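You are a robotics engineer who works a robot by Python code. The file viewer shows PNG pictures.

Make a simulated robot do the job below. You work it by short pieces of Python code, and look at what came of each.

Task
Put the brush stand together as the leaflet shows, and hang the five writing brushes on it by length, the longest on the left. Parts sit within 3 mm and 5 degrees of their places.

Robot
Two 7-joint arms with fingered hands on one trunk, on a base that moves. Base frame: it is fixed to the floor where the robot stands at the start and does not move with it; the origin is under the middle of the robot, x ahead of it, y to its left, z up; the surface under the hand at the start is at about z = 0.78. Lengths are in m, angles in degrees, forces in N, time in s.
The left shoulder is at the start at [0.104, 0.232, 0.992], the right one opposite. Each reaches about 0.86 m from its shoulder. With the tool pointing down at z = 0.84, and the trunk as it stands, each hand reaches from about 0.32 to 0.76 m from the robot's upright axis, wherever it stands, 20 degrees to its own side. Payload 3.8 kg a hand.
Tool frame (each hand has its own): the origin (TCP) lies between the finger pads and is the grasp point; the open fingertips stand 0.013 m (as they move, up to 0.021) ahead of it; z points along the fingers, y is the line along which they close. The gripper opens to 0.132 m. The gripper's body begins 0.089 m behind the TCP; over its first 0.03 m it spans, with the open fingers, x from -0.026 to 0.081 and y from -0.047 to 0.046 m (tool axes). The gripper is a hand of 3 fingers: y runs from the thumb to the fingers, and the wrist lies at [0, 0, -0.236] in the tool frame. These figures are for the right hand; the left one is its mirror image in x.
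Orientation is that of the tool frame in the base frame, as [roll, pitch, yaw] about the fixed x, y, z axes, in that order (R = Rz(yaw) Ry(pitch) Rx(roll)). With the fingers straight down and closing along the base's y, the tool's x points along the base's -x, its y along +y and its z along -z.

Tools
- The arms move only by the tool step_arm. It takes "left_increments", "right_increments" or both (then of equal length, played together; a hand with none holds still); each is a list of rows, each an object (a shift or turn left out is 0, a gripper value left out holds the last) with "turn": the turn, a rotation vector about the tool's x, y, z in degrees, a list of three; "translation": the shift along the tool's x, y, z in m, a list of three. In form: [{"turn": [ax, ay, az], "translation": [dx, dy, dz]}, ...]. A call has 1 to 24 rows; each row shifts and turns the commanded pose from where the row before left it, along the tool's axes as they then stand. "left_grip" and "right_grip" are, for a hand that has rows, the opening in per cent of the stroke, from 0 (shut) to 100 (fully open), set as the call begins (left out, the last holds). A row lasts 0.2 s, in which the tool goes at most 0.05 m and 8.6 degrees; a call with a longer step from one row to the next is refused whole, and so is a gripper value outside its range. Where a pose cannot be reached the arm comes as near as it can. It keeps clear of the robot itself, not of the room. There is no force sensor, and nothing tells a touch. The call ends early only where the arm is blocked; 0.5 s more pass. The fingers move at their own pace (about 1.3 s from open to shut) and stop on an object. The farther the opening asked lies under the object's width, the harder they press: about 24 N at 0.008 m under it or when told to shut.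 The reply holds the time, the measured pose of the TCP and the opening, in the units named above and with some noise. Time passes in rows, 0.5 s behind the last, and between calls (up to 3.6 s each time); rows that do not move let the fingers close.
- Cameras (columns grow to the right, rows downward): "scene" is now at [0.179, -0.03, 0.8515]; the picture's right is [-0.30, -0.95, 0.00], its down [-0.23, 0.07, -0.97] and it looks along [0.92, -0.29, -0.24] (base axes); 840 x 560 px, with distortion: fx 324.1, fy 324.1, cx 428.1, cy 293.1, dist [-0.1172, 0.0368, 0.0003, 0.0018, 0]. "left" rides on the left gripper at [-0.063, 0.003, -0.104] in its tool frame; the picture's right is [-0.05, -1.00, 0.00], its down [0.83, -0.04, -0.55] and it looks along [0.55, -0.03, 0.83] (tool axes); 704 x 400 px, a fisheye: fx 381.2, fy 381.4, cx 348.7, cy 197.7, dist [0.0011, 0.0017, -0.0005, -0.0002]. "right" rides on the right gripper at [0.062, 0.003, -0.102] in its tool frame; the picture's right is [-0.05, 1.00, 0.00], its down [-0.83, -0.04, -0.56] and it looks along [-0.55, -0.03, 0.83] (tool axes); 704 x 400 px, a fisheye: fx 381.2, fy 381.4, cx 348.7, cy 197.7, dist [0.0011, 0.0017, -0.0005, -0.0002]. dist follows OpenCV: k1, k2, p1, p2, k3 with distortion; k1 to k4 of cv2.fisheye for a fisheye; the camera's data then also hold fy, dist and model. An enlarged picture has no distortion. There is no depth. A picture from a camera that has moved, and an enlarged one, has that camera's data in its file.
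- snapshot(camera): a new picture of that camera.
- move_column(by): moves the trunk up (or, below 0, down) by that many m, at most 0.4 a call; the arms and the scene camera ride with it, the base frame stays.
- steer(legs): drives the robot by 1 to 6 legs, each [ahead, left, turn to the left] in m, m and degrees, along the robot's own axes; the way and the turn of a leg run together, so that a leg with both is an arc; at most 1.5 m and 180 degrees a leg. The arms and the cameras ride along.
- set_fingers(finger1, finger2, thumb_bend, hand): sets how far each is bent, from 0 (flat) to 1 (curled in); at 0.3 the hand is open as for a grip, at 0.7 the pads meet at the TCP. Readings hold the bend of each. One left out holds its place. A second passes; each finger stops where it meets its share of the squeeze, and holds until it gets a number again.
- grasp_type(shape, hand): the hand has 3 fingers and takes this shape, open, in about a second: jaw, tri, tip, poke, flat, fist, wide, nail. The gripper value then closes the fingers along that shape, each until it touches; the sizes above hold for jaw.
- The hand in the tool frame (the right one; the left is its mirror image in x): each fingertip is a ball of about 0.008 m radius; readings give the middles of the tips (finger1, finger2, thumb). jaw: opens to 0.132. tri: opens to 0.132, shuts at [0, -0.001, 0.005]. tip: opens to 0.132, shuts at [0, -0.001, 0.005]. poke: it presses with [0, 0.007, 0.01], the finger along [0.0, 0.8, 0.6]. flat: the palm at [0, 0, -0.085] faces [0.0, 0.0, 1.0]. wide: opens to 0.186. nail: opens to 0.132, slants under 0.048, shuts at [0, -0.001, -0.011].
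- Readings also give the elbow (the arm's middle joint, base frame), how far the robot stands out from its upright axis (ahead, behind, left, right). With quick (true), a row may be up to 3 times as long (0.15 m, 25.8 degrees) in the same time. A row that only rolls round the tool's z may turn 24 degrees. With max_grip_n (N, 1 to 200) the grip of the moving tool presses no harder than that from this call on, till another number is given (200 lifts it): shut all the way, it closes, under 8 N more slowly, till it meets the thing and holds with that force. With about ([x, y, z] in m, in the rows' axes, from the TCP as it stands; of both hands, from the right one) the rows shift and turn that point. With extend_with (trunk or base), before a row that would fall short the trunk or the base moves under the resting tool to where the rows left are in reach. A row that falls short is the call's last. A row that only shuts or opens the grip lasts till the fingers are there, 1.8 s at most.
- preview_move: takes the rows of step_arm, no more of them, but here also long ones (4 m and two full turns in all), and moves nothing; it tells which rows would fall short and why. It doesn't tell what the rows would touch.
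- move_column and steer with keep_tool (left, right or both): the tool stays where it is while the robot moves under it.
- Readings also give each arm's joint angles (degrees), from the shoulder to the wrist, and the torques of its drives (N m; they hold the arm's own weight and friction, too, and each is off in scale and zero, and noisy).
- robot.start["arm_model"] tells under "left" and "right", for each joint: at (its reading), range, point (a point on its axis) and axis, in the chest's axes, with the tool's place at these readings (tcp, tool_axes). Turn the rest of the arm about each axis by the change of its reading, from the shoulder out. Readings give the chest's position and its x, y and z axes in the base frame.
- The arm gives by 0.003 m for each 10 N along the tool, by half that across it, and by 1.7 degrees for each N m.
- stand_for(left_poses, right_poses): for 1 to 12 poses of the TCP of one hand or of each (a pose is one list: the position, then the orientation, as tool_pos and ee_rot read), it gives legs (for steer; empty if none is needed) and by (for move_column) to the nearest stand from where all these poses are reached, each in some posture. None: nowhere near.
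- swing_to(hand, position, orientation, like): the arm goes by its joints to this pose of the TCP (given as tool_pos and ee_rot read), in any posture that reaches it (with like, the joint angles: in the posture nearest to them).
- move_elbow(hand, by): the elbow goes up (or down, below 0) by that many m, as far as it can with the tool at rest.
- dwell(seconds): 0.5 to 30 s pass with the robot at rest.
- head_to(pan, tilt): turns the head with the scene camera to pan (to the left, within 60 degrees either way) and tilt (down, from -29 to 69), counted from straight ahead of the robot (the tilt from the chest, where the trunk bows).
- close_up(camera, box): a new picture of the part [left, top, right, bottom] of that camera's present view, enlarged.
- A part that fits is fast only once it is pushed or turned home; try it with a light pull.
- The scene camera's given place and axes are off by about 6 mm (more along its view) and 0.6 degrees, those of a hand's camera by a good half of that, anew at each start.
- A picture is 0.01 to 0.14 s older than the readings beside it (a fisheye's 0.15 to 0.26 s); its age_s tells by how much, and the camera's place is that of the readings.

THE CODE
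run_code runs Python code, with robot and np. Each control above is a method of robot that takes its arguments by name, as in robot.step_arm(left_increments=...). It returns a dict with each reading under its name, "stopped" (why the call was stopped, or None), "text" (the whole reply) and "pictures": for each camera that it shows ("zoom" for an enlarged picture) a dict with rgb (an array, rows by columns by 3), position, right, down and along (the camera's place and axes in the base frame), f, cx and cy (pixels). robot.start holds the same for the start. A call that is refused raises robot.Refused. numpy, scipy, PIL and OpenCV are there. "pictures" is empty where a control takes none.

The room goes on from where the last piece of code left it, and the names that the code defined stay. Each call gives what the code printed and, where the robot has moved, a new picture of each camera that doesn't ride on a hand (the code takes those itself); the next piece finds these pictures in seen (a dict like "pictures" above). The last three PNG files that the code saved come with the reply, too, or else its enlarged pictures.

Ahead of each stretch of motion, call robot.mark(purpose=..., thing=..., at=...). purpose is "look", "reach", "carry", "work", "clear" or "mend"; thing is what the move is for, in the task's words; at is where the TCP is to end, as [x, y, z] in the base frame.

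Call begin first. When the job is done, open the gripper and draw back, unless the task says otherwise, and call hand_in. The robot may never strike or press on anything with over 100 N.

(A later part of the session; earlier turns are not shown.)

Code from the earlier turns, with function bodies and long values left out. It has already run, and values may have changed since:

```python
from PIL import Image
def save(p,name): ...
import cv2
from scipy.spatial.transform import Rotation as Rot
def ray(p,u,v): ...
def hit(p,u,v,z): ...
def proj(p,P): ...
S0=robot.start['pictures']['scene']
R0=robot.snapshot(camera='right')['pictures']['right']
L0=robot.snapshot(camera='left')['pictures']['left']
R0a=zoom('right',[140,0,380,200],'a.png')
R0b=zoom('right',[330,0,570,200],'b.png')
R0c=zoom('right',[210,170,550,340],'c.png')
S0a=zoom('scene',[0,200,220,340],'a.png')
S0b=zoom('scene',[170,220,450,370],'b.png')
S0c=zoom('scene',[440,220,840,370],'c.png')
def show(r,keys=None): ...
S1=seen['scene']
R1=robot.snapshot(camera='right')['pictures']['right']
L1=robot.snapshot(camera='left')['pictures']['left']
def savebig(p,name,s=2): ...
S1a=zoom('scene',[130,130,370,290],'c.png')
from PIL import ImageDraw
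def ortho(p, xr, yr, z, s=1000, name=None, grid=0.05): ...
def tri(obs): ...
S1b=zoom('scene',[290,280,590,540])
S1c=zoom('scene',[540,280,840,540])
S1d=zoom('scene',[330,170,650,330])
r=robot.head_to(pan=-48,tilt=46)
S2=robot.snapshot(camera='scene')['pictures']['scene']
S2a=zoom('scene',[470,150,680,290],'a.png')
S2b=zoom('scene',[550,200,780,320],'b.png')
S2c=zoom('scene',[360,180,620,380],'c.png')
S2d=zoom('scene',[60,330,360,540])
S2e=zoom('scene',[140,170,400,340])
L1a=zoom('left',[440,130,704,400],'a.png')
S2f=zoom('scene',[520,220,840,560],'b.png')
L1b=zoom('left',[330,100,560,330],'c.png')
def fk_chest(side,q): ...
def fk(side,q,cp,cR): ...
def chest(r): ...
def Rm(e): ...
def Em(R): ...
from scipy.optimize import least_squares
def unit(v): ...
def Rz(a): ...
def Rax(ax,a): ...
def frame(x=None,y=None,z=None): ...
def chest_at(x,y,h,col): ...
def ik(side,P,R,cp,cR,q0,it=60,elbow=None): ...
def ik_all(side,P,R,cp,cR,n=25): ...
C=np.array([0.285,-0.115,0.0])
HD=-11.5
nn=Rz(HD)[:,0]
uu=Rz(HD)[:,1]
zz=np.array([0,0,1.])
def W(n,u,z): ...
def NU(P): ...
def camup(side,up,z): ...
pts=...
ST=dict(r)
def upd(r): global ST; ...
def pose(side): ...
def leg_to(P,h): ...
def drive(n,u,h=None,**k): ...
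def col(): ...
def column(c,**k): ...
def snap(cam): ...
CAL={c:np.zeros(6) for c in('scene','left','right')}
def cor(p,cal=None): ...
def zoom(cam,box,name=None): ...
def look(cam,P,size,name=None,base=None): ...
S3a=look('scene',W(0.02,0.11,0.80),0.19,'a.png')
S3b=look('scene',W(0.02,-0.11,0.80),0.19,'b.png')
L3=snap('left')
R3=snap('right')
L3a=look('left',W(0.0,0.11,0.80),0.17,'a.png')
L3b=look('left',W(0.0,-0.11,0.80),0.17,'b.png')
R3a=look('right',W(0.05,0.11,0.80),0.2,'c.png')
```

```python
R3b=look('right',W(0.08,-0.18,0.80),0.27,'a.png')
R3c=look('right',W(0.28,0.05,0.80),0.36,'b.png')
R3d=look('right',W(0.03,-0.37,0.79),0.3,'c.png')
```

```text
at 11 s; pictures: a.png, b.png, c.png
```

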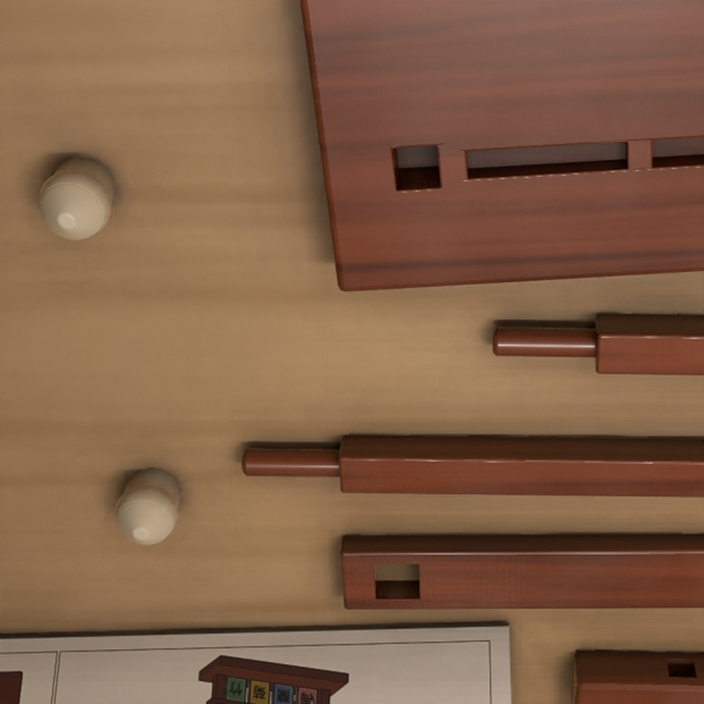

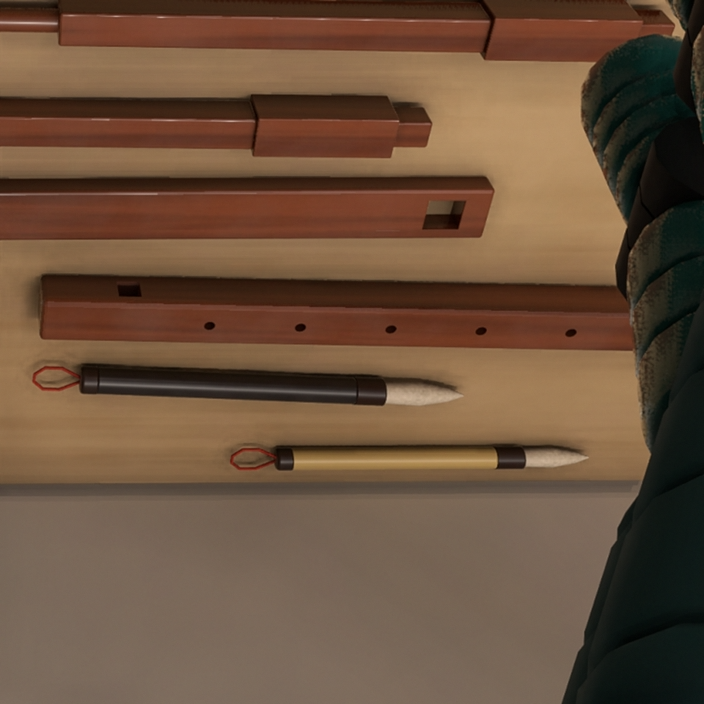

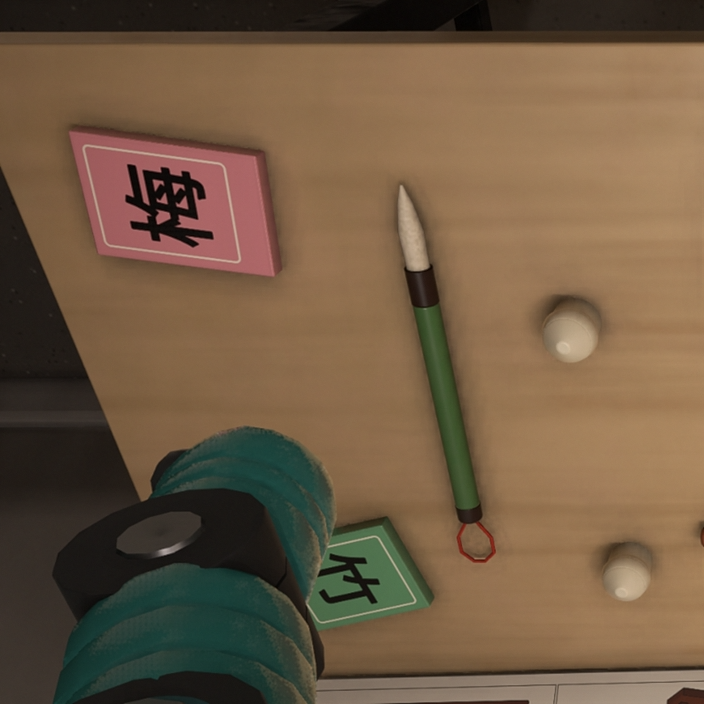

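```python
OBS={k:list(v) for k,v in pts.items()} if isinstance(pts,dict) else {}
OBS={
'LH--':[(R0b,323,249),(S2d,360,459)],'LH-+':[(R0b,365,254),(S2d,280,508)],'LH++':[(R0b,352,295),(S2d,276,439)],'LH+-':[(R0b,314,291),(S2d,355,393)],
'RH--':[(R0a,158,124),(S2c,496,350)],'RH-+':[(R0a,205,130),(S2c,464,370)],'RH++':[(R0a,208,178),(S2c,432,341)],'RH+-':[(R0a,164,172),(S2c,464,322)],
'bh1':[(R0c,443,347),(S1d,204,211),(R3c,570.5,333)],'bh2':[(R0c,381.5,336),(S1d,289.5,224),(R3c,481,331),(S2e,44,294.5)],
'bh3':[(R0c,318.5,325),(S1d,379,237.5),(R3c,390.5,329.5),(S2e,197.5,254.5)],'bh4':[(R0c,254,313),(S1d,473,251.5),(R3c,300,327.5),(S2e,337,217)],
'bh5':[(R0c,187,301),(S1d,572,266),(S2e,464,183),(R3c,209.5,325.5)],
'blacktip':[(R0c,368,382),(S1d,294,194),(R3c,464,396),(S2e,46,247)],'yeltip':[(R0c,447,438),(S1d,187,144),(R3c,590,457)],
'greentip':[(R3d,401,185),(S2a,735,510),(S2b,383,345),(L1a,353,199)],
'bluetip':[(S1b,121,338),(R0b,494,223),(L1b,222,91),(R3a,680,92)],
'cap1':[(R3b,66,221),(R3d,563,347),(S2a,430,394),(S2c,673,191),(S2b,117,244)],
'cap2':[(R3b,141,533),(R3d,619,590),(S2a,108,197),(S3b,779,35),(S0c,583,205)]}
def quad(name,p,fl,fr,nr,nl):
    for s,c in zip(('++','+-','--','-+'),(fl,fr,nr,nl)):
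        if c: OBS.setdefault(name+s,[]).append((p,*c))
quad('LH',S3a,(257,283),(324,283),(291,320),(220,321)); quad('LH',L3a,(110,302),(179,304),(171,375),(105,373))
quad('LH',R3a,(486,237),(431,240),(441,189),(498,185)); quad('LH',S1b,(291,255),(334,261),(324,304),(278,295))
quad('LH',L1b,(350,75),(378,79),(367,107),(339,100)); quad('LH',S0b,(20,396),(139,391),(68,439),None)
quad('RH',S3b,(528,277),(598,277),(629,315),(553,315)); quad('RH',L3b,(380,388),(428,389),(405,440),(359,438))
quad('RH',R3b,(441,187),(396,191),(392,148),(439,145)); quad('RH',S1c,(649,410),(706,420),(745,479),(684,469))
quad('S1',S3a,(361,289),(606,288),(596,310),(341,313)); quad('S1',L3a,(214,317),(448,330),(441,375),(208,366))
quad('S1',R3a,(401,233),(209,244),(213,211),(407,200)); quad('S1',S1b,(356,273),(513,303),(511,331),(350,301))
quad('S1',S0b,(204,396),(625,379),(621,406),(166,426)); quad('S1',S2d,(399,379),(629,247),(639,279),(405,419)); quad('S1',R0b,(294,280),(160,260),(163,233),(303,252))
quad('S4',S3b,(233,286),(489,284),(504,308),(240,310)); quad('S4',L3b,(172,387),(346,395),(333,428),(163,420))
quad('S4',R3b,(628,169),(467,180),(465,150),(628,141)); quad('S4',S1c,(424,377),(620,412),(640,449),(436,411))
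quad('S4',S2c,(281,437),(416,359),(436,378),(300,459)); quad('S4',R0a,(384,197),(233,173),(230,143),(384,168))
quad('RLH',R3c,(460,229),(422,229),(428,200),(466,200)); quad('RLH',S3a,(620,33),(667,34),(654,50),(604,49)); quad('RLH',S2e,(138,398),(201,378),(203,409),(139,433))
quad('RLH',S1d,(305,312),(343,318),(338,339),(298,332)); quad('RLH',R0b,(175,679),(141,674),(149,646),(183,650))
quad('RRH',R3b,(420,599),(375,598),(375,564),(420,564)); quad('RRH',S3b,(391,33),(444,33),(458,52),(402,51)); quad('RRH',S2c,(190,95),(222,85),(242,102),(208,113)); quad('RRH',S1c,(441,39),(480,44),(493,67),(450,61))
def pkey(p): return (p['cam'],)+tuple(np.round(np.r_[p['position'],p['along']],4))
def bundle(OBS,sp=0.0004,sr=0.05,verbose=True,spx=1.0):
    names=list(OBS); keys=sorted({pkey(o[0]) for v in OBS.values() for o in v}); cams=['scene','left','right']
    X0=np.array([tri([(cor(p),u,v) for p,u,v in OBS[k]])[0] for k in names])
    ip=[];ik_=[];ic=[];d=[];f=[];Rn={};Pn={}
    for i,k in enumerate(names):
        for p,u,v in OBS[k]:
            Rc=np.stack([p['right'],p['down'],p['along']],1); U,_,Vt=np.linalg.svd(Rc)
            q=dict(p); q['right'],q['down'],q['along']=np.eye(3)
            j=keys.index(pkey(p)); Rn[j]=U@Vt; Pn[j]=p['position']
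            ip.append(i);ik_.append(j);d.append(ray(q,u,v)); f.append(p['f'])
    d=np.array(d); f=np.array(f); K=len(keys); Rn=np.array([Rn[j] for j in range(K)]); Pn=np.array([Pn[j] for j in range(K)])
    kc=np.array([cams.index(k[0]) for k in keys]); ip=np.array(ip); ik_=np.array(ik_)
    pri=np.array([[np.radians(.45)]*3+[.004,.004,.007]]+[[np.radians(.25)]*3+[.0025,.0025,.004]]*2)
    def res(x,full=False):
        c=x[:18].reshape(3,6); e=x[18:18+6*K].reshape(K,6); X=x[18+6*K:].reshape(-1,3)
        t=c[kc]+e; R=Rn@Rot.from_rotvec(t[:,:3]).as_matrix(); P=Pn+np.einsum('kij,kj->ki',Rn,t[:,3:])
        Y=np.einsum('nji,nj->ni',R[ik_],X[ip]-P[ik_])
        rr=(Y[:,:2]/Y[:,2:]-d[:,:2]/d[:,2:])*f[:,None]
        if full: return rr
        return np.r_[(rr/spx).ravel(),(c/pri).ravel(),(e/np.array([np.radians(sr)]*3+[sp]*3)).ravel()]
    x0=np.r_[np.concatenate([CAL[c] for c in cams]),np.zeros(6*K),X0.ravel()]
    s=least_squares(res,x0,loss='soft_l1',f_scale=2,x_scale=0.001)
    rr=res(s.x,True); cov=np.linalg.inv(s.jac.T@s.jac); sd=np.sqrt(np.diag(cov))
    for i,c in enumerate(cams):
        CAL[c]=s.x[6*i:6*i+6]
        if verbose: print(c,np.degrees(CAL[c][:3]).round(2),(CAL[c][3:]*1e3).round(1),'sd',np.degrees(sd[6*i:6*i+3]).round(2),(sd[6*i+3:6*i+6]*1e3).round(1))
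    if verbose:
        print('rms px',np.sqrt((rr**2).mean()))
        for j in np.where(np.abs(rr).max(1)>3)[0]: print('  out',names[ip[j]],keys[ik_[j]][:4],rr[j].round(1))
        e=s.x[18:18+6*K].reshape(K,6); print('pose dev deg,mm',np.degrees(e[:,:3]).std().round(3),(e[:,3:].std()*1e3).round(2))
    return dict(zip(names,s.x[18+6*K:].reshape(-1,3)))
PT=bundle(OBS)
for k,v in PT.items(): print(k,v,NU(v))
```

```text
scene [-0.33  0.15  0.04] [-1.4 -1.3 -8.7] sd [0.1 0.1 0.1] [0.7 1.  0.9]
left [-0.07  0.19  0.06] [4.3 0.3 3.4] sd [0.17 0.15 0.12] [1.6 1.5 1.8]
right [-0.17  0.43  0.09] [-1.3 -1.1 -8. ] sd [0.12 0.11 0.11] [1.1 1.2 1.3]
rms px 0.7722752956662795
  out LH++ ('scene', np.float64(0.179), np.float64(-0.03), np.float64(0.8515)) [-3.4  0. ]
  out cap2 ('right', np.float64(0.0499), np.float64(-0.1802), np.float64(1.3248)) [3.1 2.3]
pose dev deg,mm 0.028 0.25
LH-- [0.3003 0.0273 0.8061] [-0.0134  0.1425  0.8061]
LH-+ [0.3035 0.0438 0.806 ] [-0.0135  0.1593  0.806 ]
LH++ [0.32   0.0406 0.806 ] [0.0033 0.1594 0.806 ]
LH+- [0.317  0.0242 0.806 ] [0.0036 0.1428 0.806 ]
RH-- [ 0.2427 -0.267   0.8063] [-0.0112 -0.1574  0.8063]
RH-+ [ 0.2456 -0.2503  0.8067] [-0.0116 -0.1404  0.8067]
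RH++ [ 0.2618 -0.2538  0.8066] [ 0.0049 -0.1407  0.8066]
RH+- [ 0.2589 -0.2703  0.8063] [ 0.0054 -0.1574  0.8063]
bh1 [0.6175 0.0269 0.8043] [0.2975 0.2053 0.8043]
bh2 [ 0.6027 -0.0228  0.8042] [0.2929 0.1537 0.8042]
bh3 [ 0.5888 -0.0728  0.8035] [0.2893 0.102  0.8035]
bh4 [ 0.5732 -0.1227  0.804 ] [0.284  0.0499 0.804 ]
bh5 [ 0.5578 -0.1724  0.8045] [ 0.2788 -0.0019  0.8045]
blacktip [ 0.6754 -0.0294  0.785 ] [0.3655 0.1617 0.785 ]
yeltip [0.756  0.0469 0.7828] [0.4293 0.2526 0.7828]
greentip [ 0.1525 -0.4405  0.7847] [-0.065  -0.3454  0.7847]
bluetip [0.2976 0.1069 0.7841] [-0.0319  0.2199  0.7841]
cap1 [ 0.2377 -0.3914  0.8106] [ 0.0088 -0.2802  0.8106]
cap2 [ 0.3786 -0.4181  0.8122] [ 0.1521 -0.2784  0.8122]
S1++ [0.3124 0.0151 0.8058] [0.0009 0.133  0.8058]
S1+- [ 0.3005 -0.0433  0.806 ] [0.0009 0.0733 0.806 ]
S1-- [ 0.29   -0.0414  0.8061] [-0.0098  0.0732  0.8061]
S1-+ [0.3013 0.0169 0.8061] [-0.0104  0.1325  0.8061]
S4++ [ 0.2724 -0.1853  0.8063] [ 0.0017 -0.0714  0.8063]
S4+- [ 0.261  -0.2435  0.8064] [ 0.0021 -0.1307  0.8064]
S4-- [ 0.2506 -0.2413  0.8064] [-0.0085 -0.1306  0.8064]
S4-+ [ 0.2621 -0.1832  0.8064] [-0.0089 -0.0714  0.8064]
RLH++ [ 0.5341 -0.0287  0.7919] [0.2269 0.1343 0.7919]
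RLH+- [ 0.5292 -0.0482  0.7917] [0.226  0.1142 0.7917]
RLH-- [ 0.5099 -0.0436  0.7924] [0.2062 0.1148 0.7924]
RLH-+ [ 0.514  -0.024   0.7926] [0.2063 0.1349 0.7926]
RRH++ [ 0.4572 -0.3192  0.793 ] [ 0.2094 -0.1658  0.793 ]
RRH+- [ 0.4522 -0.3384  0.793 ] [ 0.2084 -0.1856  0.793 ]
RRH-- [ 0.4337 -0.3335  0.7928] [ 0.1893 -0.1844  0.7928]
RRH-+ [ 0.439  -0.314   0.7926] [ 0.1906 -0.1643  0.7926]
at 11 s; pictures: none, as the robot has not moved
```

```python
from scipy.ndimage import map_coordinates, gaussian_filter
def setframe(PT):
    global C,HD,nn,uu,ZB
    L=np.mean([PT['LH'+s] for s in('++','+-','--','-+')],0); Rr=np.mean([PT['RH'+s] for s in('++','+-','--','-+')],0)
    C=(L+Rr)/2; ZB=C[2]; C=C*[1,1,0]; d=L-Rr; HD=np.degrees(np.arctan2(-d[0],d[1])); nn=Rz(HD)[:,0]; uu=Rz(HD)[:,1]; print(C,HD,ZB)
setframe(PT)
# primitives: (kind, centre, R, half)  kind: box / cyl (axis z) / rect (rim of a hole on a face with normal +z) / circ
def _occl(prims,cam,P,skip):
    d=P-cam; occ=np.zeros(len(P),bool)
    for j,(k,c,R,h) in enumerate(prims):
        if j==skip or k not in('box','cyl'): continue
        h=np.array(h)*(np.array([.85,.85,1]) if k=='cyl' else 1)-0.0003
        o=(cam-c)@R; dl=d@R; dl=np.where(np.abs(dl)<1e-12,1e-12,dl)
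        t1=(-h-o)/dl; t2=(h-o)/dl; tn=np.minimum(t1,t2).max(1); tf=np.maximum(t1,t2).min(1)
        occ|=(tn<tf)&(tn<0.999)
    return occ
def samples(prims,cam,step=0.003,crease=True):
    out=[]
    for j,(k,c,R,h) in enumerate(prims):
        h=np.array(h,float); o=(cam-c)@R; loc=[];tan=[];w=[]
        if k=='box':
            for a in range(3):
                b,e=(a+1)%3,(a+2)%3
                for sb in(-1,1):
                    for se in(-1,1):
                        v1=sb*o[b]>h[b]; v2=se*o[e]>h[e]
                        if not(v1 or v2) or (v1 and v2 and not crease): continue
                        n=int(np.clip(2*h[a]/step,4,40)); m=min(0.3,0.002/h[a])
                        for t in np.linspace(-1+m,1-m,n):
                            q=np.zeros(3);q[a]=t;q[b]=sb;q[e]=se; loc.append(q); tan.append(np.eye(3)[a]); w.append(0.4 if(v1 and v2) else 1)
        elif k=='rect':
            if o[2]>0:
                for a in(0,1):
                    for s in(-1,1):
                        for t in np.linspace(-.75,.75,int(np.clip(2*h[a]/step,5,20))):
                            q=np.zeros(3);q[a]=t;q[1-a]=s;loc.append(q);tan.append(np.eye(3)[a]);w.append(1)
        elif k=='circ':
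            if o[2]>0:
                for t in np.linspace(0,2*np.pi,20,endpoint=False): loc.append([np.cos(t),np.sin(t),0]);tan.append([-np.sin(t),np.cos(t),0]);w.append(1)
        elif k=='cyl':
            a0=np.arctan2(o[1],o[0]); da=np.arccos(min(1,h[0]/np.hypot(o[0],o[1])))
            m=min(0.3,0.002/h[2])
            for s in(-1,1):
                for t in np.linspace(-1+m,1-m,int(np.clip(2*h[2]/step,4,40))): loc.append([np.cos(a0+s*da),np.sin(a0+s*da),t]);tan.append([0,0,1]);w.append(1)
            for s in(-1,1):
                rg=np.linspace(-.7*da,.7*da,5)+(np.pi if s*o[2]>h[2] else 0)
                for t in a0+rg: loc.append([np.cos(t),np.sin(t),s]);tan.append([-np.sin(t),np.cos(t),0]);w.append(0.5)
        if not loc: continue
        loc=np.array(loc,float);tan=np.array(tan,float)@R.T;P=c+(loc*h)@R.T
        ok=~_occl(prims,cam,P,j)
        out+= [(j,loc[i],P[i],tan[i],w[i]) for i in np.where(ok)[0]]
    return out
def _img(p):
    if '_g' not in p:
        a=np.asarray(p['rgb']).astype(np.float32); g=gaussian_filter(a,(1,1,0)); p['_g']=np.sqrt(g+4)
        teal=(g[...,1]>g[...,0]*1.15+3)&(g[...,2]>g[...,0]*1.05+3)&(g[...,2]>0.75*g[...,1])&(g[...,2]<1.25*g[...,1])
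        p['_m']=cv2.dilate(teal.astype(np.uint8),np.ones((9,9),np.uint8))>0
    return p['_g'],p['_m']
def fit(model,x0,pics,sig,rs=(12,6,3,3),step=0.003,crease=True,keep=None,thr=0.06,verbose=True,scale=None):
    x=np.array(x0,float); x0=x.copy(); sig=np.array(sig,float); free=sig>0
    for r_ in rs:
        prims=model(x); D=[]
        for p in pics:
            q=cor(p); S=samples(prims,q['position'],step,crease)
            if keep: S=[s for s in S if keep(p,s[0],s[2])]
            if not S: continue
            P=np.array([s[2] for s in S]); T=np.array([s[3] for s in S]); uv=proj(q,P); t=proj(q,P+T*1e-4)-uv; t/=np.linalg.norm(t,axis=1)[:,None]+1e-12
            n=np.stack([-t[:,1],t[:,0]],1); g,m=_img(p); H,Wd=m.shape
            ok=(uv[:,0]>r_+3)&(uv[:,0]<Wd-r_-4)&(uv[:,1]>r_+3)&(uv[:,1]<H-r_-4)&((P-q['position'])@q['along']>0.02)
            idx=np.where(ok)[0]; idx=idx[~m[uv[idx,1].astype(int),uv[idx,0].astype(int)]]
            if len(idx)==0: continue
            o=np.arange(-r_-1,r_+1.01,0.5); al=np.arange(-3,3.1,1.5)
            G=uv[idx,None,None,:]+o[None,:,None,None]*n[idx,None,None,:]+al[None,None,:,None]*t[idx,None,None,:]
            prof=np.stack([map_coordinates(g[...,c],[G[...,1],G[...,0]],order=1,mode='nearest').mean(2) for c in range(3)],-1)
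            gr=np.linalg.norm(prof[:,4:]-prof[:,:-4],axis=-1)/2; oo=o[2:-2]
            b=(gr*np.exp(-0.5*(oo/(r_*1.2))**2)).argmax(1); good=(b>0)&(b<len(oo)-1); bb=np.clip(b,1,len(oo)-2); ar=np.arange(len(b))
            y0,y1,y2=gr[ar,bb-1],gr[ar,bb],gr[ar,bb+1]; off=oo[bb]+0.5*np.clip(0.5*(y0-y2)/np.minimum(y0-2*y1+y2,-1e-6),-1,1)
            good&=y1>thr; idx=idx[good]
            if len(idx)==0: continue
            D.append((q,np.array([S[i][0] for i in idx]),np.array([S[i][1] for i in idx]),uv[idx]+off[good,None]*n[idx],n[idx],np.array([S[i][4] for i in idx])*np.minimum(1,y1[good]/0.2)))
        def res(v):
            y=x.copy(); y[free]=v; pr=model(y); cc=np.array([a[1] for a in pr]); RR=np.array([a[2] for a in pr]); hh=np.array([a[3] for a in pr],float); o=[]
            for q,j,loc,e,n,w in D:
                P=cc[j]+np.einsum('nij,nj->ni',RR[j],loc*hh[j]); d=((proj(q,P)-e)*n).sum(1); fs=max(0.8,r_/4)
                o.append(w*np.sign(d)*fs*np.sqrt(np.log1p((d/fs)**2)))
            return np.concatenate(o+[(v-x0[free])/sig[free]])
        s=least_squares(res,x[free],x_scale=sig[free],max_nfev=25); x[free]=s.x
    if verbose: print('fit n',[len(d[1]) for d in D],'rms',np.sqrt((s.fun**2).mean()).round(2))
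    return x
def overlay(p,prims,name=None,pts=(),crop=None,gain=1.0,crease=True):
    q=cor(p); im=Image.fromarray(np.clip(np.asarray(p['rgb'])*gain,0,255).astype(np.uint8)); d=ImageDraw.Draw(im)
    S=samples(prims,q['position'],0.0015,crease) if prims else []
    if S:
        for u,v in proj(q,[s[2] for s in S]): d.rectangle([u-.5,v-.5,u+.5,v+.5],fill=(0,255,0))
    for P in pts:
        u,v=proj(q,P)[0]; d.line([u-5,v,u+5,v],fill=(0,255,255)); d.line([u,v-5,u,v+5],fill=(0,255,255))
    if crop: im=im.crop(crop)
    if name: im.save(name)
    return im
def mosaic(ims,name,cols=2):
    w=max(i.width for i in ims);h=max(i.height for i in ims); rows=-(-len(ims)//cols)
    M=Image.new('RGB',(w*cols,h*rows))
    for k,i in enumerate(ims): M.paste(i,((k%cols)*w,(k//cols)*h))
    M.save(name)
def place(prims,P,R): return [(k,P+R@np.array(c,float),R@Rl,h) for k,c,Rl,h in prims]
I3=np.eye(3)
def rv(v): return Rot.from_rotvec(np.array(v,float)).as_matrix()
def post_prims(d):
    wt,lt,wk,lk,ws,ls,dp,lp=d   # origin: shoulder over the tenon, z up the post
    return [('box',(0,0,-lt/2),I3,(wt/2,wt/2,lt/2)),('box',(0,0,lk/2),I3,(wk/2,wk/2,lk/2)),('box',(0,0,lk+ls/2),I3,(ws/2,ws/2,ls/2)),('cyl',(0,0,lk+ls+lp/2),I3,(dp/2,dp/2,lp/2))]
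A1=hit(cor(S1b),284,65,0.803); print(NU(A1), NU(hit(cor(S1b),420,94,0.803)), NU(hit(cor(R3b),598,354,0.797)), NU(hit(cor(R3b),494,342,0.79)), NU(hit(cor(S1b),252,63,0.80)))
print(NU(hit(cor(R3c),396,139,0.803)),NU(hit(cor(R3c),255,137,0.803)),NU(hit(cor(R3b),341,475,0.797)),NU(hit(cor(R3b),243,463,0.79)))
```

```text
[ 0.2812 -0.1132  0.    ] -11.139545212470168 0.8062480696516221
[0.1095 0.195  0.803 ] [0.1031 0.1229 0.803 ] [ 0.0876 -0.0849  0.797 ] [ 0.0833 -0.1265  0.79  ] [0.1105 0.2132 0.8   ]
[0.1594 0.085  0.803 ] [0.1535 0.0128 0.803 ] [ 0.1396 -0.195   0.797 ] [ 0.1354 -0.2371  0.79  ]
at 11 s; pictures: none, as the robot has not moved
```

```python
Ra=frame(z=W(0.0876,-0.0849,0.789)-W(0.1095,0.195,0.792),x=zz); Pa=W(0.1095,0.194,0.791)
Rb=frame(z=W(0.1396,-0.195,0.789)-W(0.1594,0.085,0.792),x=zz); Pb=W(0.1594,0.085,0.791)
def m2(x): return place(post_prims(x[12:]),Pa+x[:3],rv(x[3:6])@Ra)+place(post_prims(x[12:]),Pb+x[6:9],rv(x[9:12])@Rb)
x0=np.r_[np.zeros(12),0.016,0.018,0.024,0.071,0.019,0.209,0.011,0.041]
xp=fit(m2,x0,[R0a,R0b,R3a,R3b,R3c,S1b,S1c,S1d,S2c,S2d,S2e,S3a,S3b,L3b],[.003]*3+[.02]*3+[.003]*3+[.02]*3+[.002]*8,rs=(10,6,4,3))
print(xp); POSTD=xp[12:]
PA=(Pa+xp[:3],rv(xp[3:6])@Ra); PB=(Pb+xp[6:9],rv(xp[9:12])@Rb)
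print(NU(PA[0]),PA[1],NU(PB[0]),PB[1])
mosaic([overlay(p,m2(xp),gain=1.4) for p in (S2e,S1c,R3a,R3b)],'a.png')
```

```text
fit n [372, 304, 217, 201, 406, 422, 351, 374, 214, 181, 290, 255, 206, 88] rms 0.67
[ 0.0016  0.0019 -0.0008 -0.0087 -0.0162 -0.0041  0.0024 -0.0002 -0.0008 -0.009  -0.0168 -0.0095  0.0152  0.019   0.0236  0.0717  0.0183  0.21
  0.0117  0.0408]
[0.1107 0.1961 0.7902] [[-0.0191 -0.9618 -0.2729]
 [-0.0016  0.273  -0.962 ]
 [ 0.9998 -0.0179 -0.0067]] [0.1618 0.0853 0.7902] [[-0.0196 -0.9624 -0.271 ]
 [-0.0012  0.271  -0.9626]
 [ 0.9998 -0.0186 -0.0065]]
at 11 s; pictures: a.png
```

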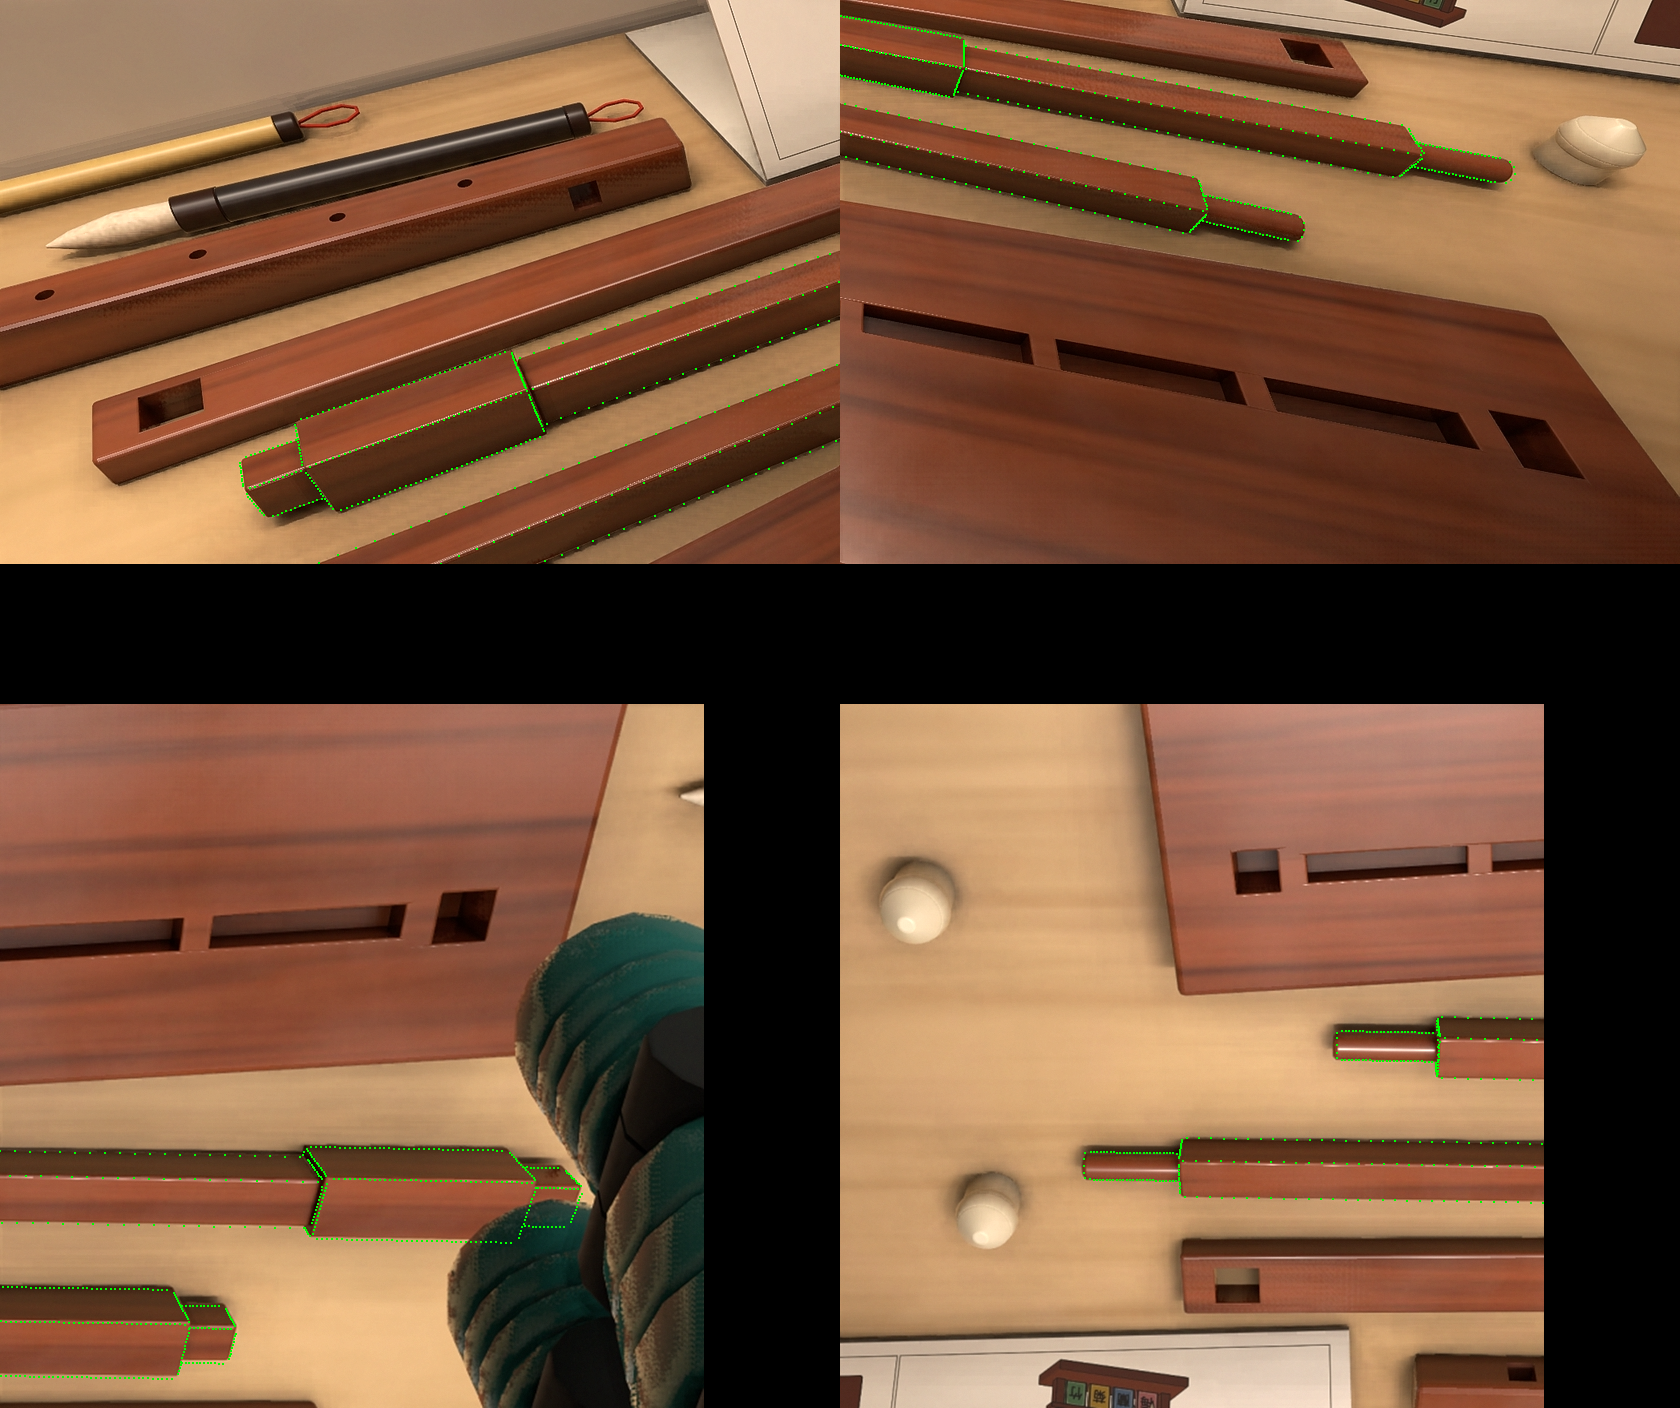

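```python
def curve(wps,rad=0.35,N=300):
    # rounded polyline through poses; wps[0] is the start
    P=np.array([w[0] for w in wps],float); Rr=Rot.from_matrix([w[1] for w in wps]); n=len(wps)-1
    def at(s):
        i=min(int(s),n-1); t=s-i
        return P[i]*(1-t)+P[i+1]*t, Rr[i]*Rot.from_rotvec((Rr[i].inv()*Rr[i+1]).as_rotvec()*t)
    def mix(a,b,t): return a[0]*(1-t)+b[0]*t, a[1]*Rot.from_rotvec((a[1].inv()*b[1]).as_rotvec()*t)
    out=[]
    for s in np.linspace(0,n,N):
        k=int(round(s))
        if 0<k<n and abs(s-k)<rad:
            t=(s-k+rad)/(2*rad); a,b,c=at(k-rad),at(k),at(k+rad); out.append(mix(mix(a,b,t),mix(b,c,t),t))
        else: out.append(at(s))
    return out
def plan(start,wps,v=0.04,w=7.5,n=None,ease=True,rad=0.35):
    c=curve([start]+list(wps),rad)
    ds=np.array([max(np.linalg.norm(b[0]-a[0])/v,np.degrees((a[1].inv()*b[1]).magnitude())/w) for a,b in zip(c,c[1:])]); S=np.r_[0,np.cumsum(ds+1e-9)]
    need=int(np.ceil(S[-1]+(1.3 if ease else 0))); n=max(n or 1,need,1)
    wt=np.ones(n)
    if ease and n>=3: wt[0]=0.65; wt[-1]=0.35; wt[-2]=min(wt[-2],0.75)
    T=np.cumsum(wt)/wt.sum()*S[-1]; out=[]
    for t in T:
        i=min(np.searchsorted(S,t,side='right')-1,len(c)-2); f=np.clip((t-S[i])/(S[i+1]-S[i]),0,1); a,b=c[i],c[i+1]
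        out.append((a[0]*(1-f)+b[0]*f,(a[1]*Rot.from_rotvec((a[1].inv()*b[1]).as_rotvec()*f)).as_matrix()))
    return out
def torows(start,ps):
    rows=[];P,R=start
    for Q,S in ps:
        rows.append({'translation':[round(float(a),6) for a in R.T@(Q-P)],'turn':[round(float(a),4) for a in np.degrees(Rot.from_matrix(R.T@S).as_rotvec())]}); P,R=Q,S
    return rows
TIPS=[]
def rep(side):
    P,R=pose(side); print(side,'tcp nuz',NU(P),'z',(Rz(-HD)@R[:,2]).round(3),'x',(Rz(-HD)@R[:,0]).round(3),'w',ST[side+'_gripper_width'],'q',ST[side+'_joint angles'],'elb',NU(ST[side+'_elbow']).round(3))
def go(left=None,right=None,lg=None,rg=None,preview=False,force=None,quiet=False,**k):
    W_={'left':left,'right':right}; W_={s:w for s,w in W_.items() if w is not None}
    n=max(len(plan(pose(s),w,**k)) for s,w in W_.items()); k['n']=n
    rows={s:torows(pose(s),plan(pose(s),w,**k)) for s,w in W_.items()}
    if preview:
        if n>24:
            k2=dict(k); k2.update(n=24,v=1,w=100); rows={s:torows(pose(s),plan(pose(s),w,**k2)) for s,w in W_.items()}
        print(n,'rows',robot.preview_move(**{s+'_increments':r_ for s,r_ in rows.items()})['text']); return
    parts=int(np.ceil(n/24)); cuts=np.linspace(0,n,parts+1).round().astype(int)
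    for a,b in zip(cuts,cuts[1:]):
        kw={s+'_increments':r_[a:b] for s,r_ in rows.items()}
        if a==0:
            if lg is not None: kw['left_grip']=float(lg)
            if rg is not None: kw['right_grip']=float(rg)
            if force: kw['max_grip_n']=force
        r=upd(robot.step_arm(**kw))
        if r.get('stopped'): print(r['text'][:600]); break
    for s,w in W_.items():
        P,R=pose(s); TIPS.append((ST[s+'_shape'],ST[s+'_gripper_width'],ST[s+'_fingertips']))
        if not quiet: rep(s); print('   err mm',((Rz(-HD)@(P-w[-1][0]))*1e3).round(1),'deg',np.degrees(Rz(-HD)@Rot.from_matrix(R@w[-1][1].T).as_rotvec()).round(2),'t',ST['clock'])
    return r
def pct(w): return float(np.clip(w/0.132*100,0,100))
GA=PA[0]+PA[1][:,2]*0.115; RA=camup('left',PA[1][:,2],-zz)
hov=GA+zz*0.075
go(left=[(hov+zz*0.08,RA),(hov,RA)],preview=True)
robot.mark(purpose='reach',thing='post',at=list(GA+zz*0.009))
r=go(left=[(hov+zz*0.08,RA),(hov,RA)],lg=pct(0.044)); print(ST['left_fingertips'],ST['left_bend'])
L4=snap('left'); savebig(L4,'a.png',1.0 and 1)
```

```text
16 rows every row is in reach
left fingertips at the last pose, as now bent (base frame): [[0.464, -0.086, 0.859], [0.471, -0.062, 0.859], [0.324, -0.033, 0.86]]
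left tcp nuz [0.1008 0.0802 0.8645] z [-0.002  0.    -1.   ] x [0.085 0.996 0.   ] w 0.0435 q [111.8, 52.3, -80.6, 91.7, -84.5, 84.3, -120.6] elb [-0.054  0.332  1.128]
   err mm [-0.5 -1.4  0.1] deg [ 0.01  0.1  -0.16] t 14.6
[[-0.0121, 0.0295, 0.0048], [0.0124, 0.0283, 0.0055], [0.0003, -0.031, 0.0039]] [0.57, 0.57, 0.57]
at 15 s; pictures: scene, a.png
```

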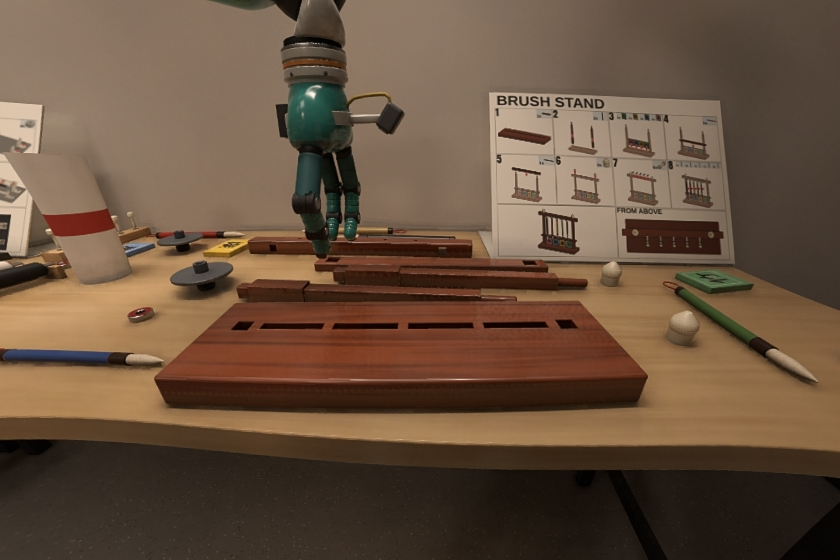

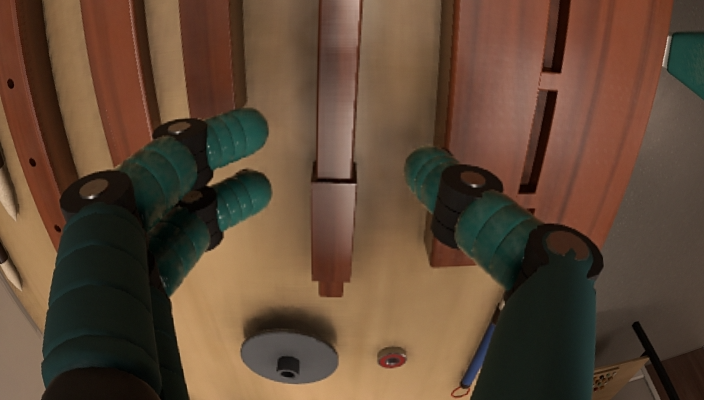

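```python
def intool(side,p,u,v,x=None,z=None):
    P,R=pose(side); q=cor(p); o=R.T@(q['position']-P); d=R.T@ray(q,u,v)
    t=(x-o[0])/d[0] if x is not None else (z-o[2])/d[2]
    return o+t*d
for nm,(u,v),x in(('f1 dist',(178,126),-0.021),('f1 mid',(92,189),-0.022),('th dist',(472,178),-0.009),('th mid',(567,244),-0.011)): print(nm,intool('left',L4,u,v,x=x))
P,R=pose('left')
S4a=look('scene',P+zz*0.09,0.36)
L4a=zoom('left',[200,60,500,330])
R4a=look('right',P+zz*0.03,0.22)
tp=[P+R@np.array(t) for t in ST['left_fingertips']]
mosaic([overlay(S4a,None,pts=tp+[P+R@[0,0,-0.236],P+R@[0,0,-0.089]],gain=1.3),overlay(L4a,m2(xp),pts=tp),overlay(R4a,None,pts=tp,gain=1.2)],'a.png',cols=3)
L4b=look('left',W(0,0.12,0.806),0.09,'b.png')
```

```text
f1 dist [-0.021   0.0416 -0.013 ]
f1 mid [-0.022   0.0483 -0.0462]
th dist [-0.009  -0.0394 -0.0134]
th mid [-0.011  -0.0545 -0.0441]
at 15 s; pictures: b.png
```

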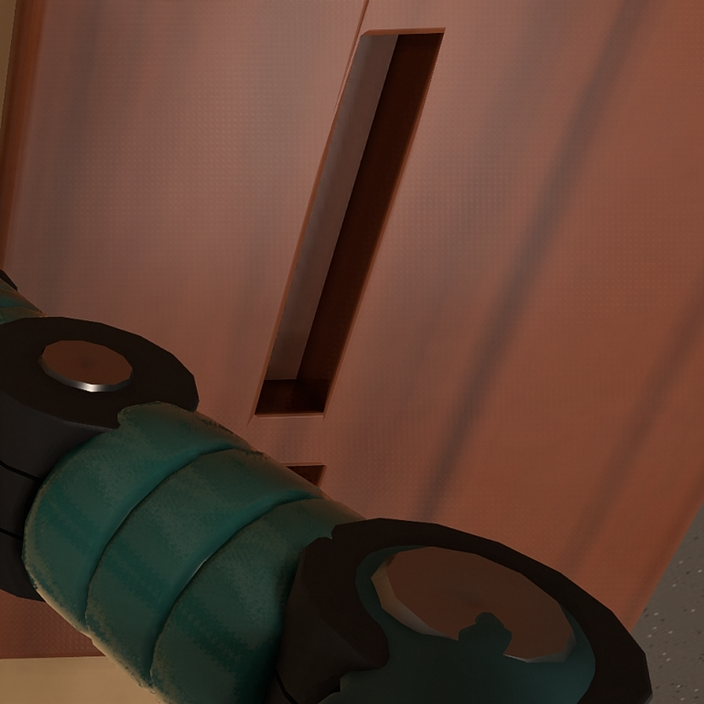

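```python
overlay(S4a,None,'a.png',pts=tp+[P+R@[0,0,-0.236],P+R@[0,0,-0.089]],gain=1.3);overlay(L4a,m2(xp),'b.png',pts=tp);overlay(R4a,None,'c.png',pts=tp,gain=1.2)
```

```text
at 15 s; pictures: a.png, b.png, c.png
```

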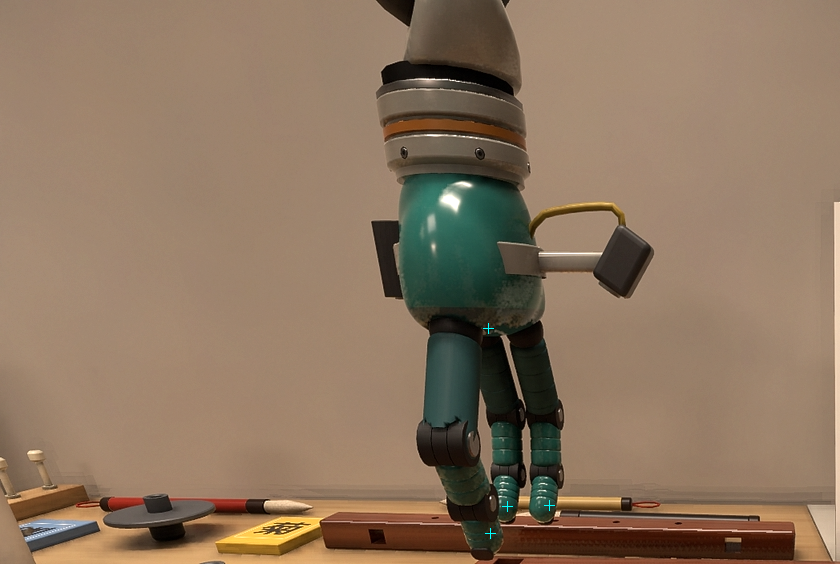

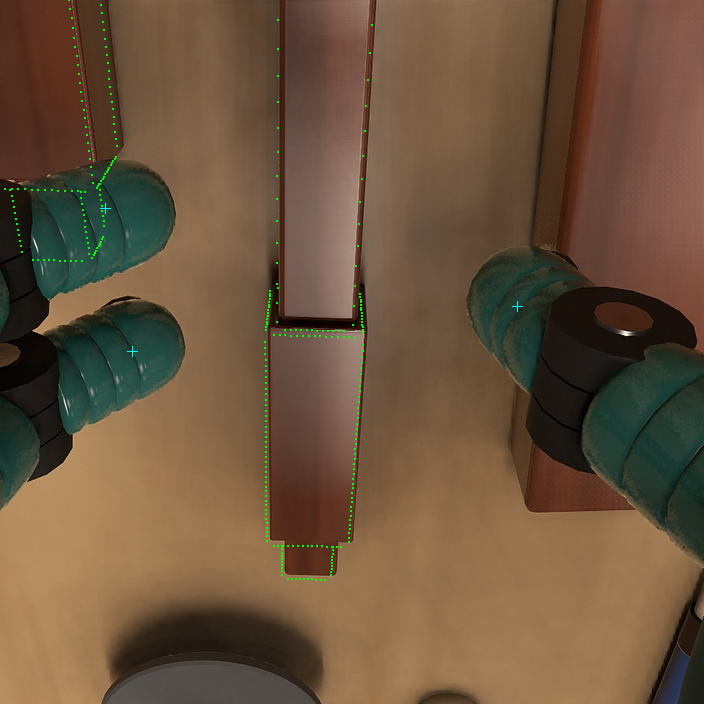

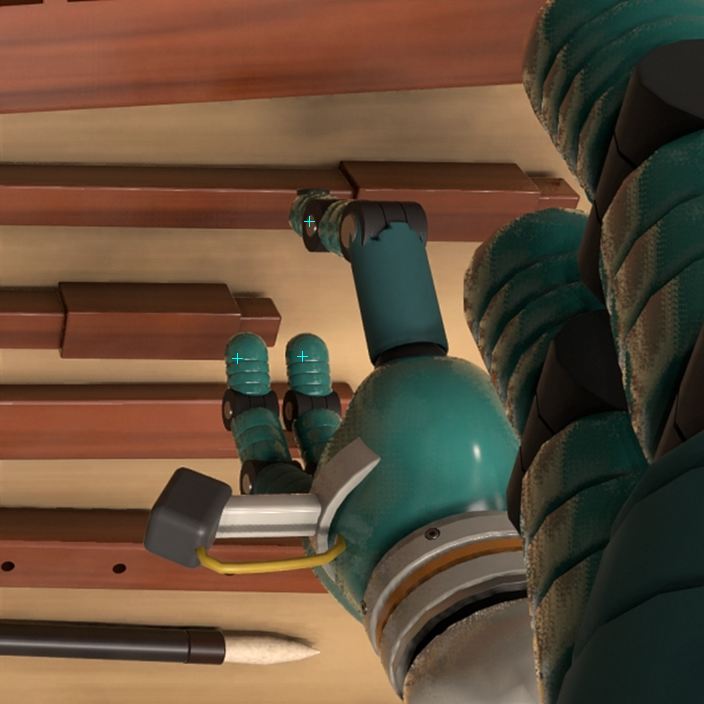

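```python
def camR(p):
    U,_,Vt=np.linalg.svd(np.stack([p['right'],p['down'],p['along']],1)); return U@Vt
for p in (R3,R3a,R4a,snap('right'),snap('right'),L4,L4a,snap('left'),S3a,S4a): print(p['cam'],p['position'],p['along'],p['right'])
print(robot.start['text'][:3000])
for side,p,s_ in(('right',R0,robot.start),('left',L0,robot.start),('right',R4a,ST),('left',L4,ST)):
    P=np.array(s_[side+'_tool_pos']);R=Rm(s_[side+'_ee_rot']); t,Rt,_,_=fk(side,s_[side+'_joint angles'],*chest(s_))
    print(side,R.T@(p['position']-P),Rt.T@(p['position']-t),Em(R.T@camR(p)),Em(Rt.T@camR(p)))
```

```text
right [ 0.0499 -0.1802  1.3248] [ 0.5394 -0.1421 -0.83  ] [ 0.2543  0.9671 -0.0004]
right [ 0.0499 -0.1802  1.3248] [ 0.5394 -0.1421 -0.83  ] [ 0.2543  0.9671 -0.0004]
right [ 0.05   -0.1802  1.3247] [ 0.5394 -0.1421 -0.83  ] [ 0.2543  0.9672 -0.0004]
right [ 0.05   -0.1802  1.3247] [ 0.5394 -0.1421 -0.83  ] [ 0.2543  0.9672 -0.0004]
right [ 0.05   -0.1802  1.3247] [ 0.5394 -0.1421 -0.83  ] [ 0.2543  0.9672 -0.0004]
left [ 0.3813 -0.1142  0.9689] [ 0.123   0.5432 -0.8305] [-0.9745  0.2241  0.0024]
left [ 0.3813 -0.1142  0.9689] [ 0.123   0.5432 -0.8305] [-0.9745  0.2241  0.0024]
left [ 0.3813 -0.1142  0.9689] [ 0.123   0.5432 -0.8305] [-0.9745  0.2241  0.0024]
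scene [ 0.0382 -0.0865  0.9558] [ 0.8875 -0.1843 -0.4223] [-0.2034 -0.9791  0.    ]
scene [ 0.0379 -0.0864  0.9527] [ 0.8875 -0.1842 -0.4223] [-0.2032 -0.9791  0.    ]
clock: 0.0
left_tool_pos: [0.4626, 0.223, 1.0453]
left_ee_rot: [179.9, 0.0, -179.9]
left_gripper_width: 0.1319
left_shape: jaw
left_bend: [0.3, 0.3, 0.3]
left_fingertips: [[-0.0119, 0.0738, 0.0045], [0.0123, 0.0737, 0.0051], [0.0002, -0.0751, 0.0037]]
left_joint angles: [150.6, 77.2, -74.2, 95.4, -59.3, 115.2, -30.8]
left_joint torques: [11.22, -0.56, 4.97, -2.18, 0.01, -0.01, 0.0]
left_elbow: [0.3078, 0.4332, 1.1424]
right_tool_pos: [0.2905, -0.0935, 1.1032]
right_ee_rot: [180.0, -0.1, -180.0]
right_gripper_width: 0.1319
right_shape: jaw
right_bend: [0.3, 0.3, 0.3]
right_fingertips: [[0.0118, 0.0743, 0.0053], [-0.0119, 0.0748, 0.005], [-0.0007, -0.0746, 0.0044]]
right_joint angles: [158.4, 59.7, -54.3, 107.2, 142.2, -115.2, 12.9]
right_joint torques: [9.18, 0.73, 4.05, -3.29, -0.05, 0.0, -0.07]
right_elbow: [0.3318, -0.3535, 1.1884]
trunk travel left (down, up): [-0.275, 0.207]
robot x, y, heading: [0.0017, 0.0004, 0.1]
stands out: [0.551, 0.294, 0.504, 0.422]
chest position: [0.0585, 0.0, 0.979]
chest axes: [[0.8296, 0.0, -0.5584], [0.0, 1.0, 0.0], [0.5584, 0.0, 0.8296]]
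head pan, tilt: [-17.6, 14.1]
right [ 0.0647  0.0045 -0.1042] [ 0.0625  0.005  -0.1033] [-33.9291   0.0624  93.0605] [-33.8084   0.0669  93.09  ]
left [-0.0629  0.005  -0.1047] [-0.0628  0.0043 -0.104 ] [-33.7012   0.0598 -92.907 ] [-33.7355  -0.0238 -92.8612]
right [ 0.0631  0.0041 -0.1017] [ 0.0637  0.0041 -0.1025] [-33.7094  -0.1303  92.9318] [-33.735    0.0634  92.9398]
left [-0.0618  0.0027 -0.1044] [-0.062   0.0019 -0.1054] [-33.8422   0.0341 -93.048 ] [-33.759    0.0458 -93.0286]
at 15 s; pictures: none, as the robot has not moved
```

```python
MS={'left':[],'right':[]}
def addms(side,p,s_):
    P=np.array(s_[side+'_tool_pos']);R=Rm(s_[side+'_ee_rot']); MS[side].append((R.T@(p['position']-P),R.T@camR(p)))
for side,p,s_ in(('right',R0,robot.start),('left',L0,robot.start),('right',R4a,ST),('left',L4,ST)): addms(side,p,s_)
NOM={'left':np.array([-.063,.003,-.104]),'right':np.array([.062,.003,-.102])}
MOUNT={}
def setmount():
    for s in MS:
        t=(NOM[s]*12+np.sum([m[0] for m in MS[s]],0))/(12+len(MS[s]))
        MOUNT[s]=(t,Rot.from_matrix([m[1] for m in MS[s]]).mean().as_matrix())
setmount()
def tcp_of(p):
    t,Rc=MOUNT[p['cam']]; R=camR(p)@Rc.T; return p['position']-R@t,R
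_pc={}
def pose(side):
    if _pc.get(side,(None,))[0]!=ST['clock']:
        p=snap(side); _pc[side]=(ST['clock'],p); addms(side,p,ST)
    return tcp_of(_pc[side][1])
rep('left'); print(NU(hov))
L4c=look('left',W(0.30,0.18,0.80),0.16)
overlay(L4c,None,'a.png',pts=[PT['bh1'],PT['bh2'],PT['blacktip']])
L4d=look('left',W(-0.03,0.25,0.79),0.12)
overlay(L4d,None,'b.png',pts=[PT['bluetip']])
L4e=look('left',W(0.0,0.05,0.806),0.09)
overlay(L4e,None,'c.png',pts=[PT['S1+-'],PT['S1--']])
```

```text
left tcp nuz [0.1004 0.0814 0.8649] z [-0.001  0.001 -1.   ] x [0.084 0.997 0.001] w 0.0435 q [111.8, 52.3, -80.6, 91.7, -84.5, 84.3, -120.6] elb [-0.054  0.332  1.128]
[0.1013 0.0815 0.8644]
at 15 s; pictures: a.png, b.png, c.png
```

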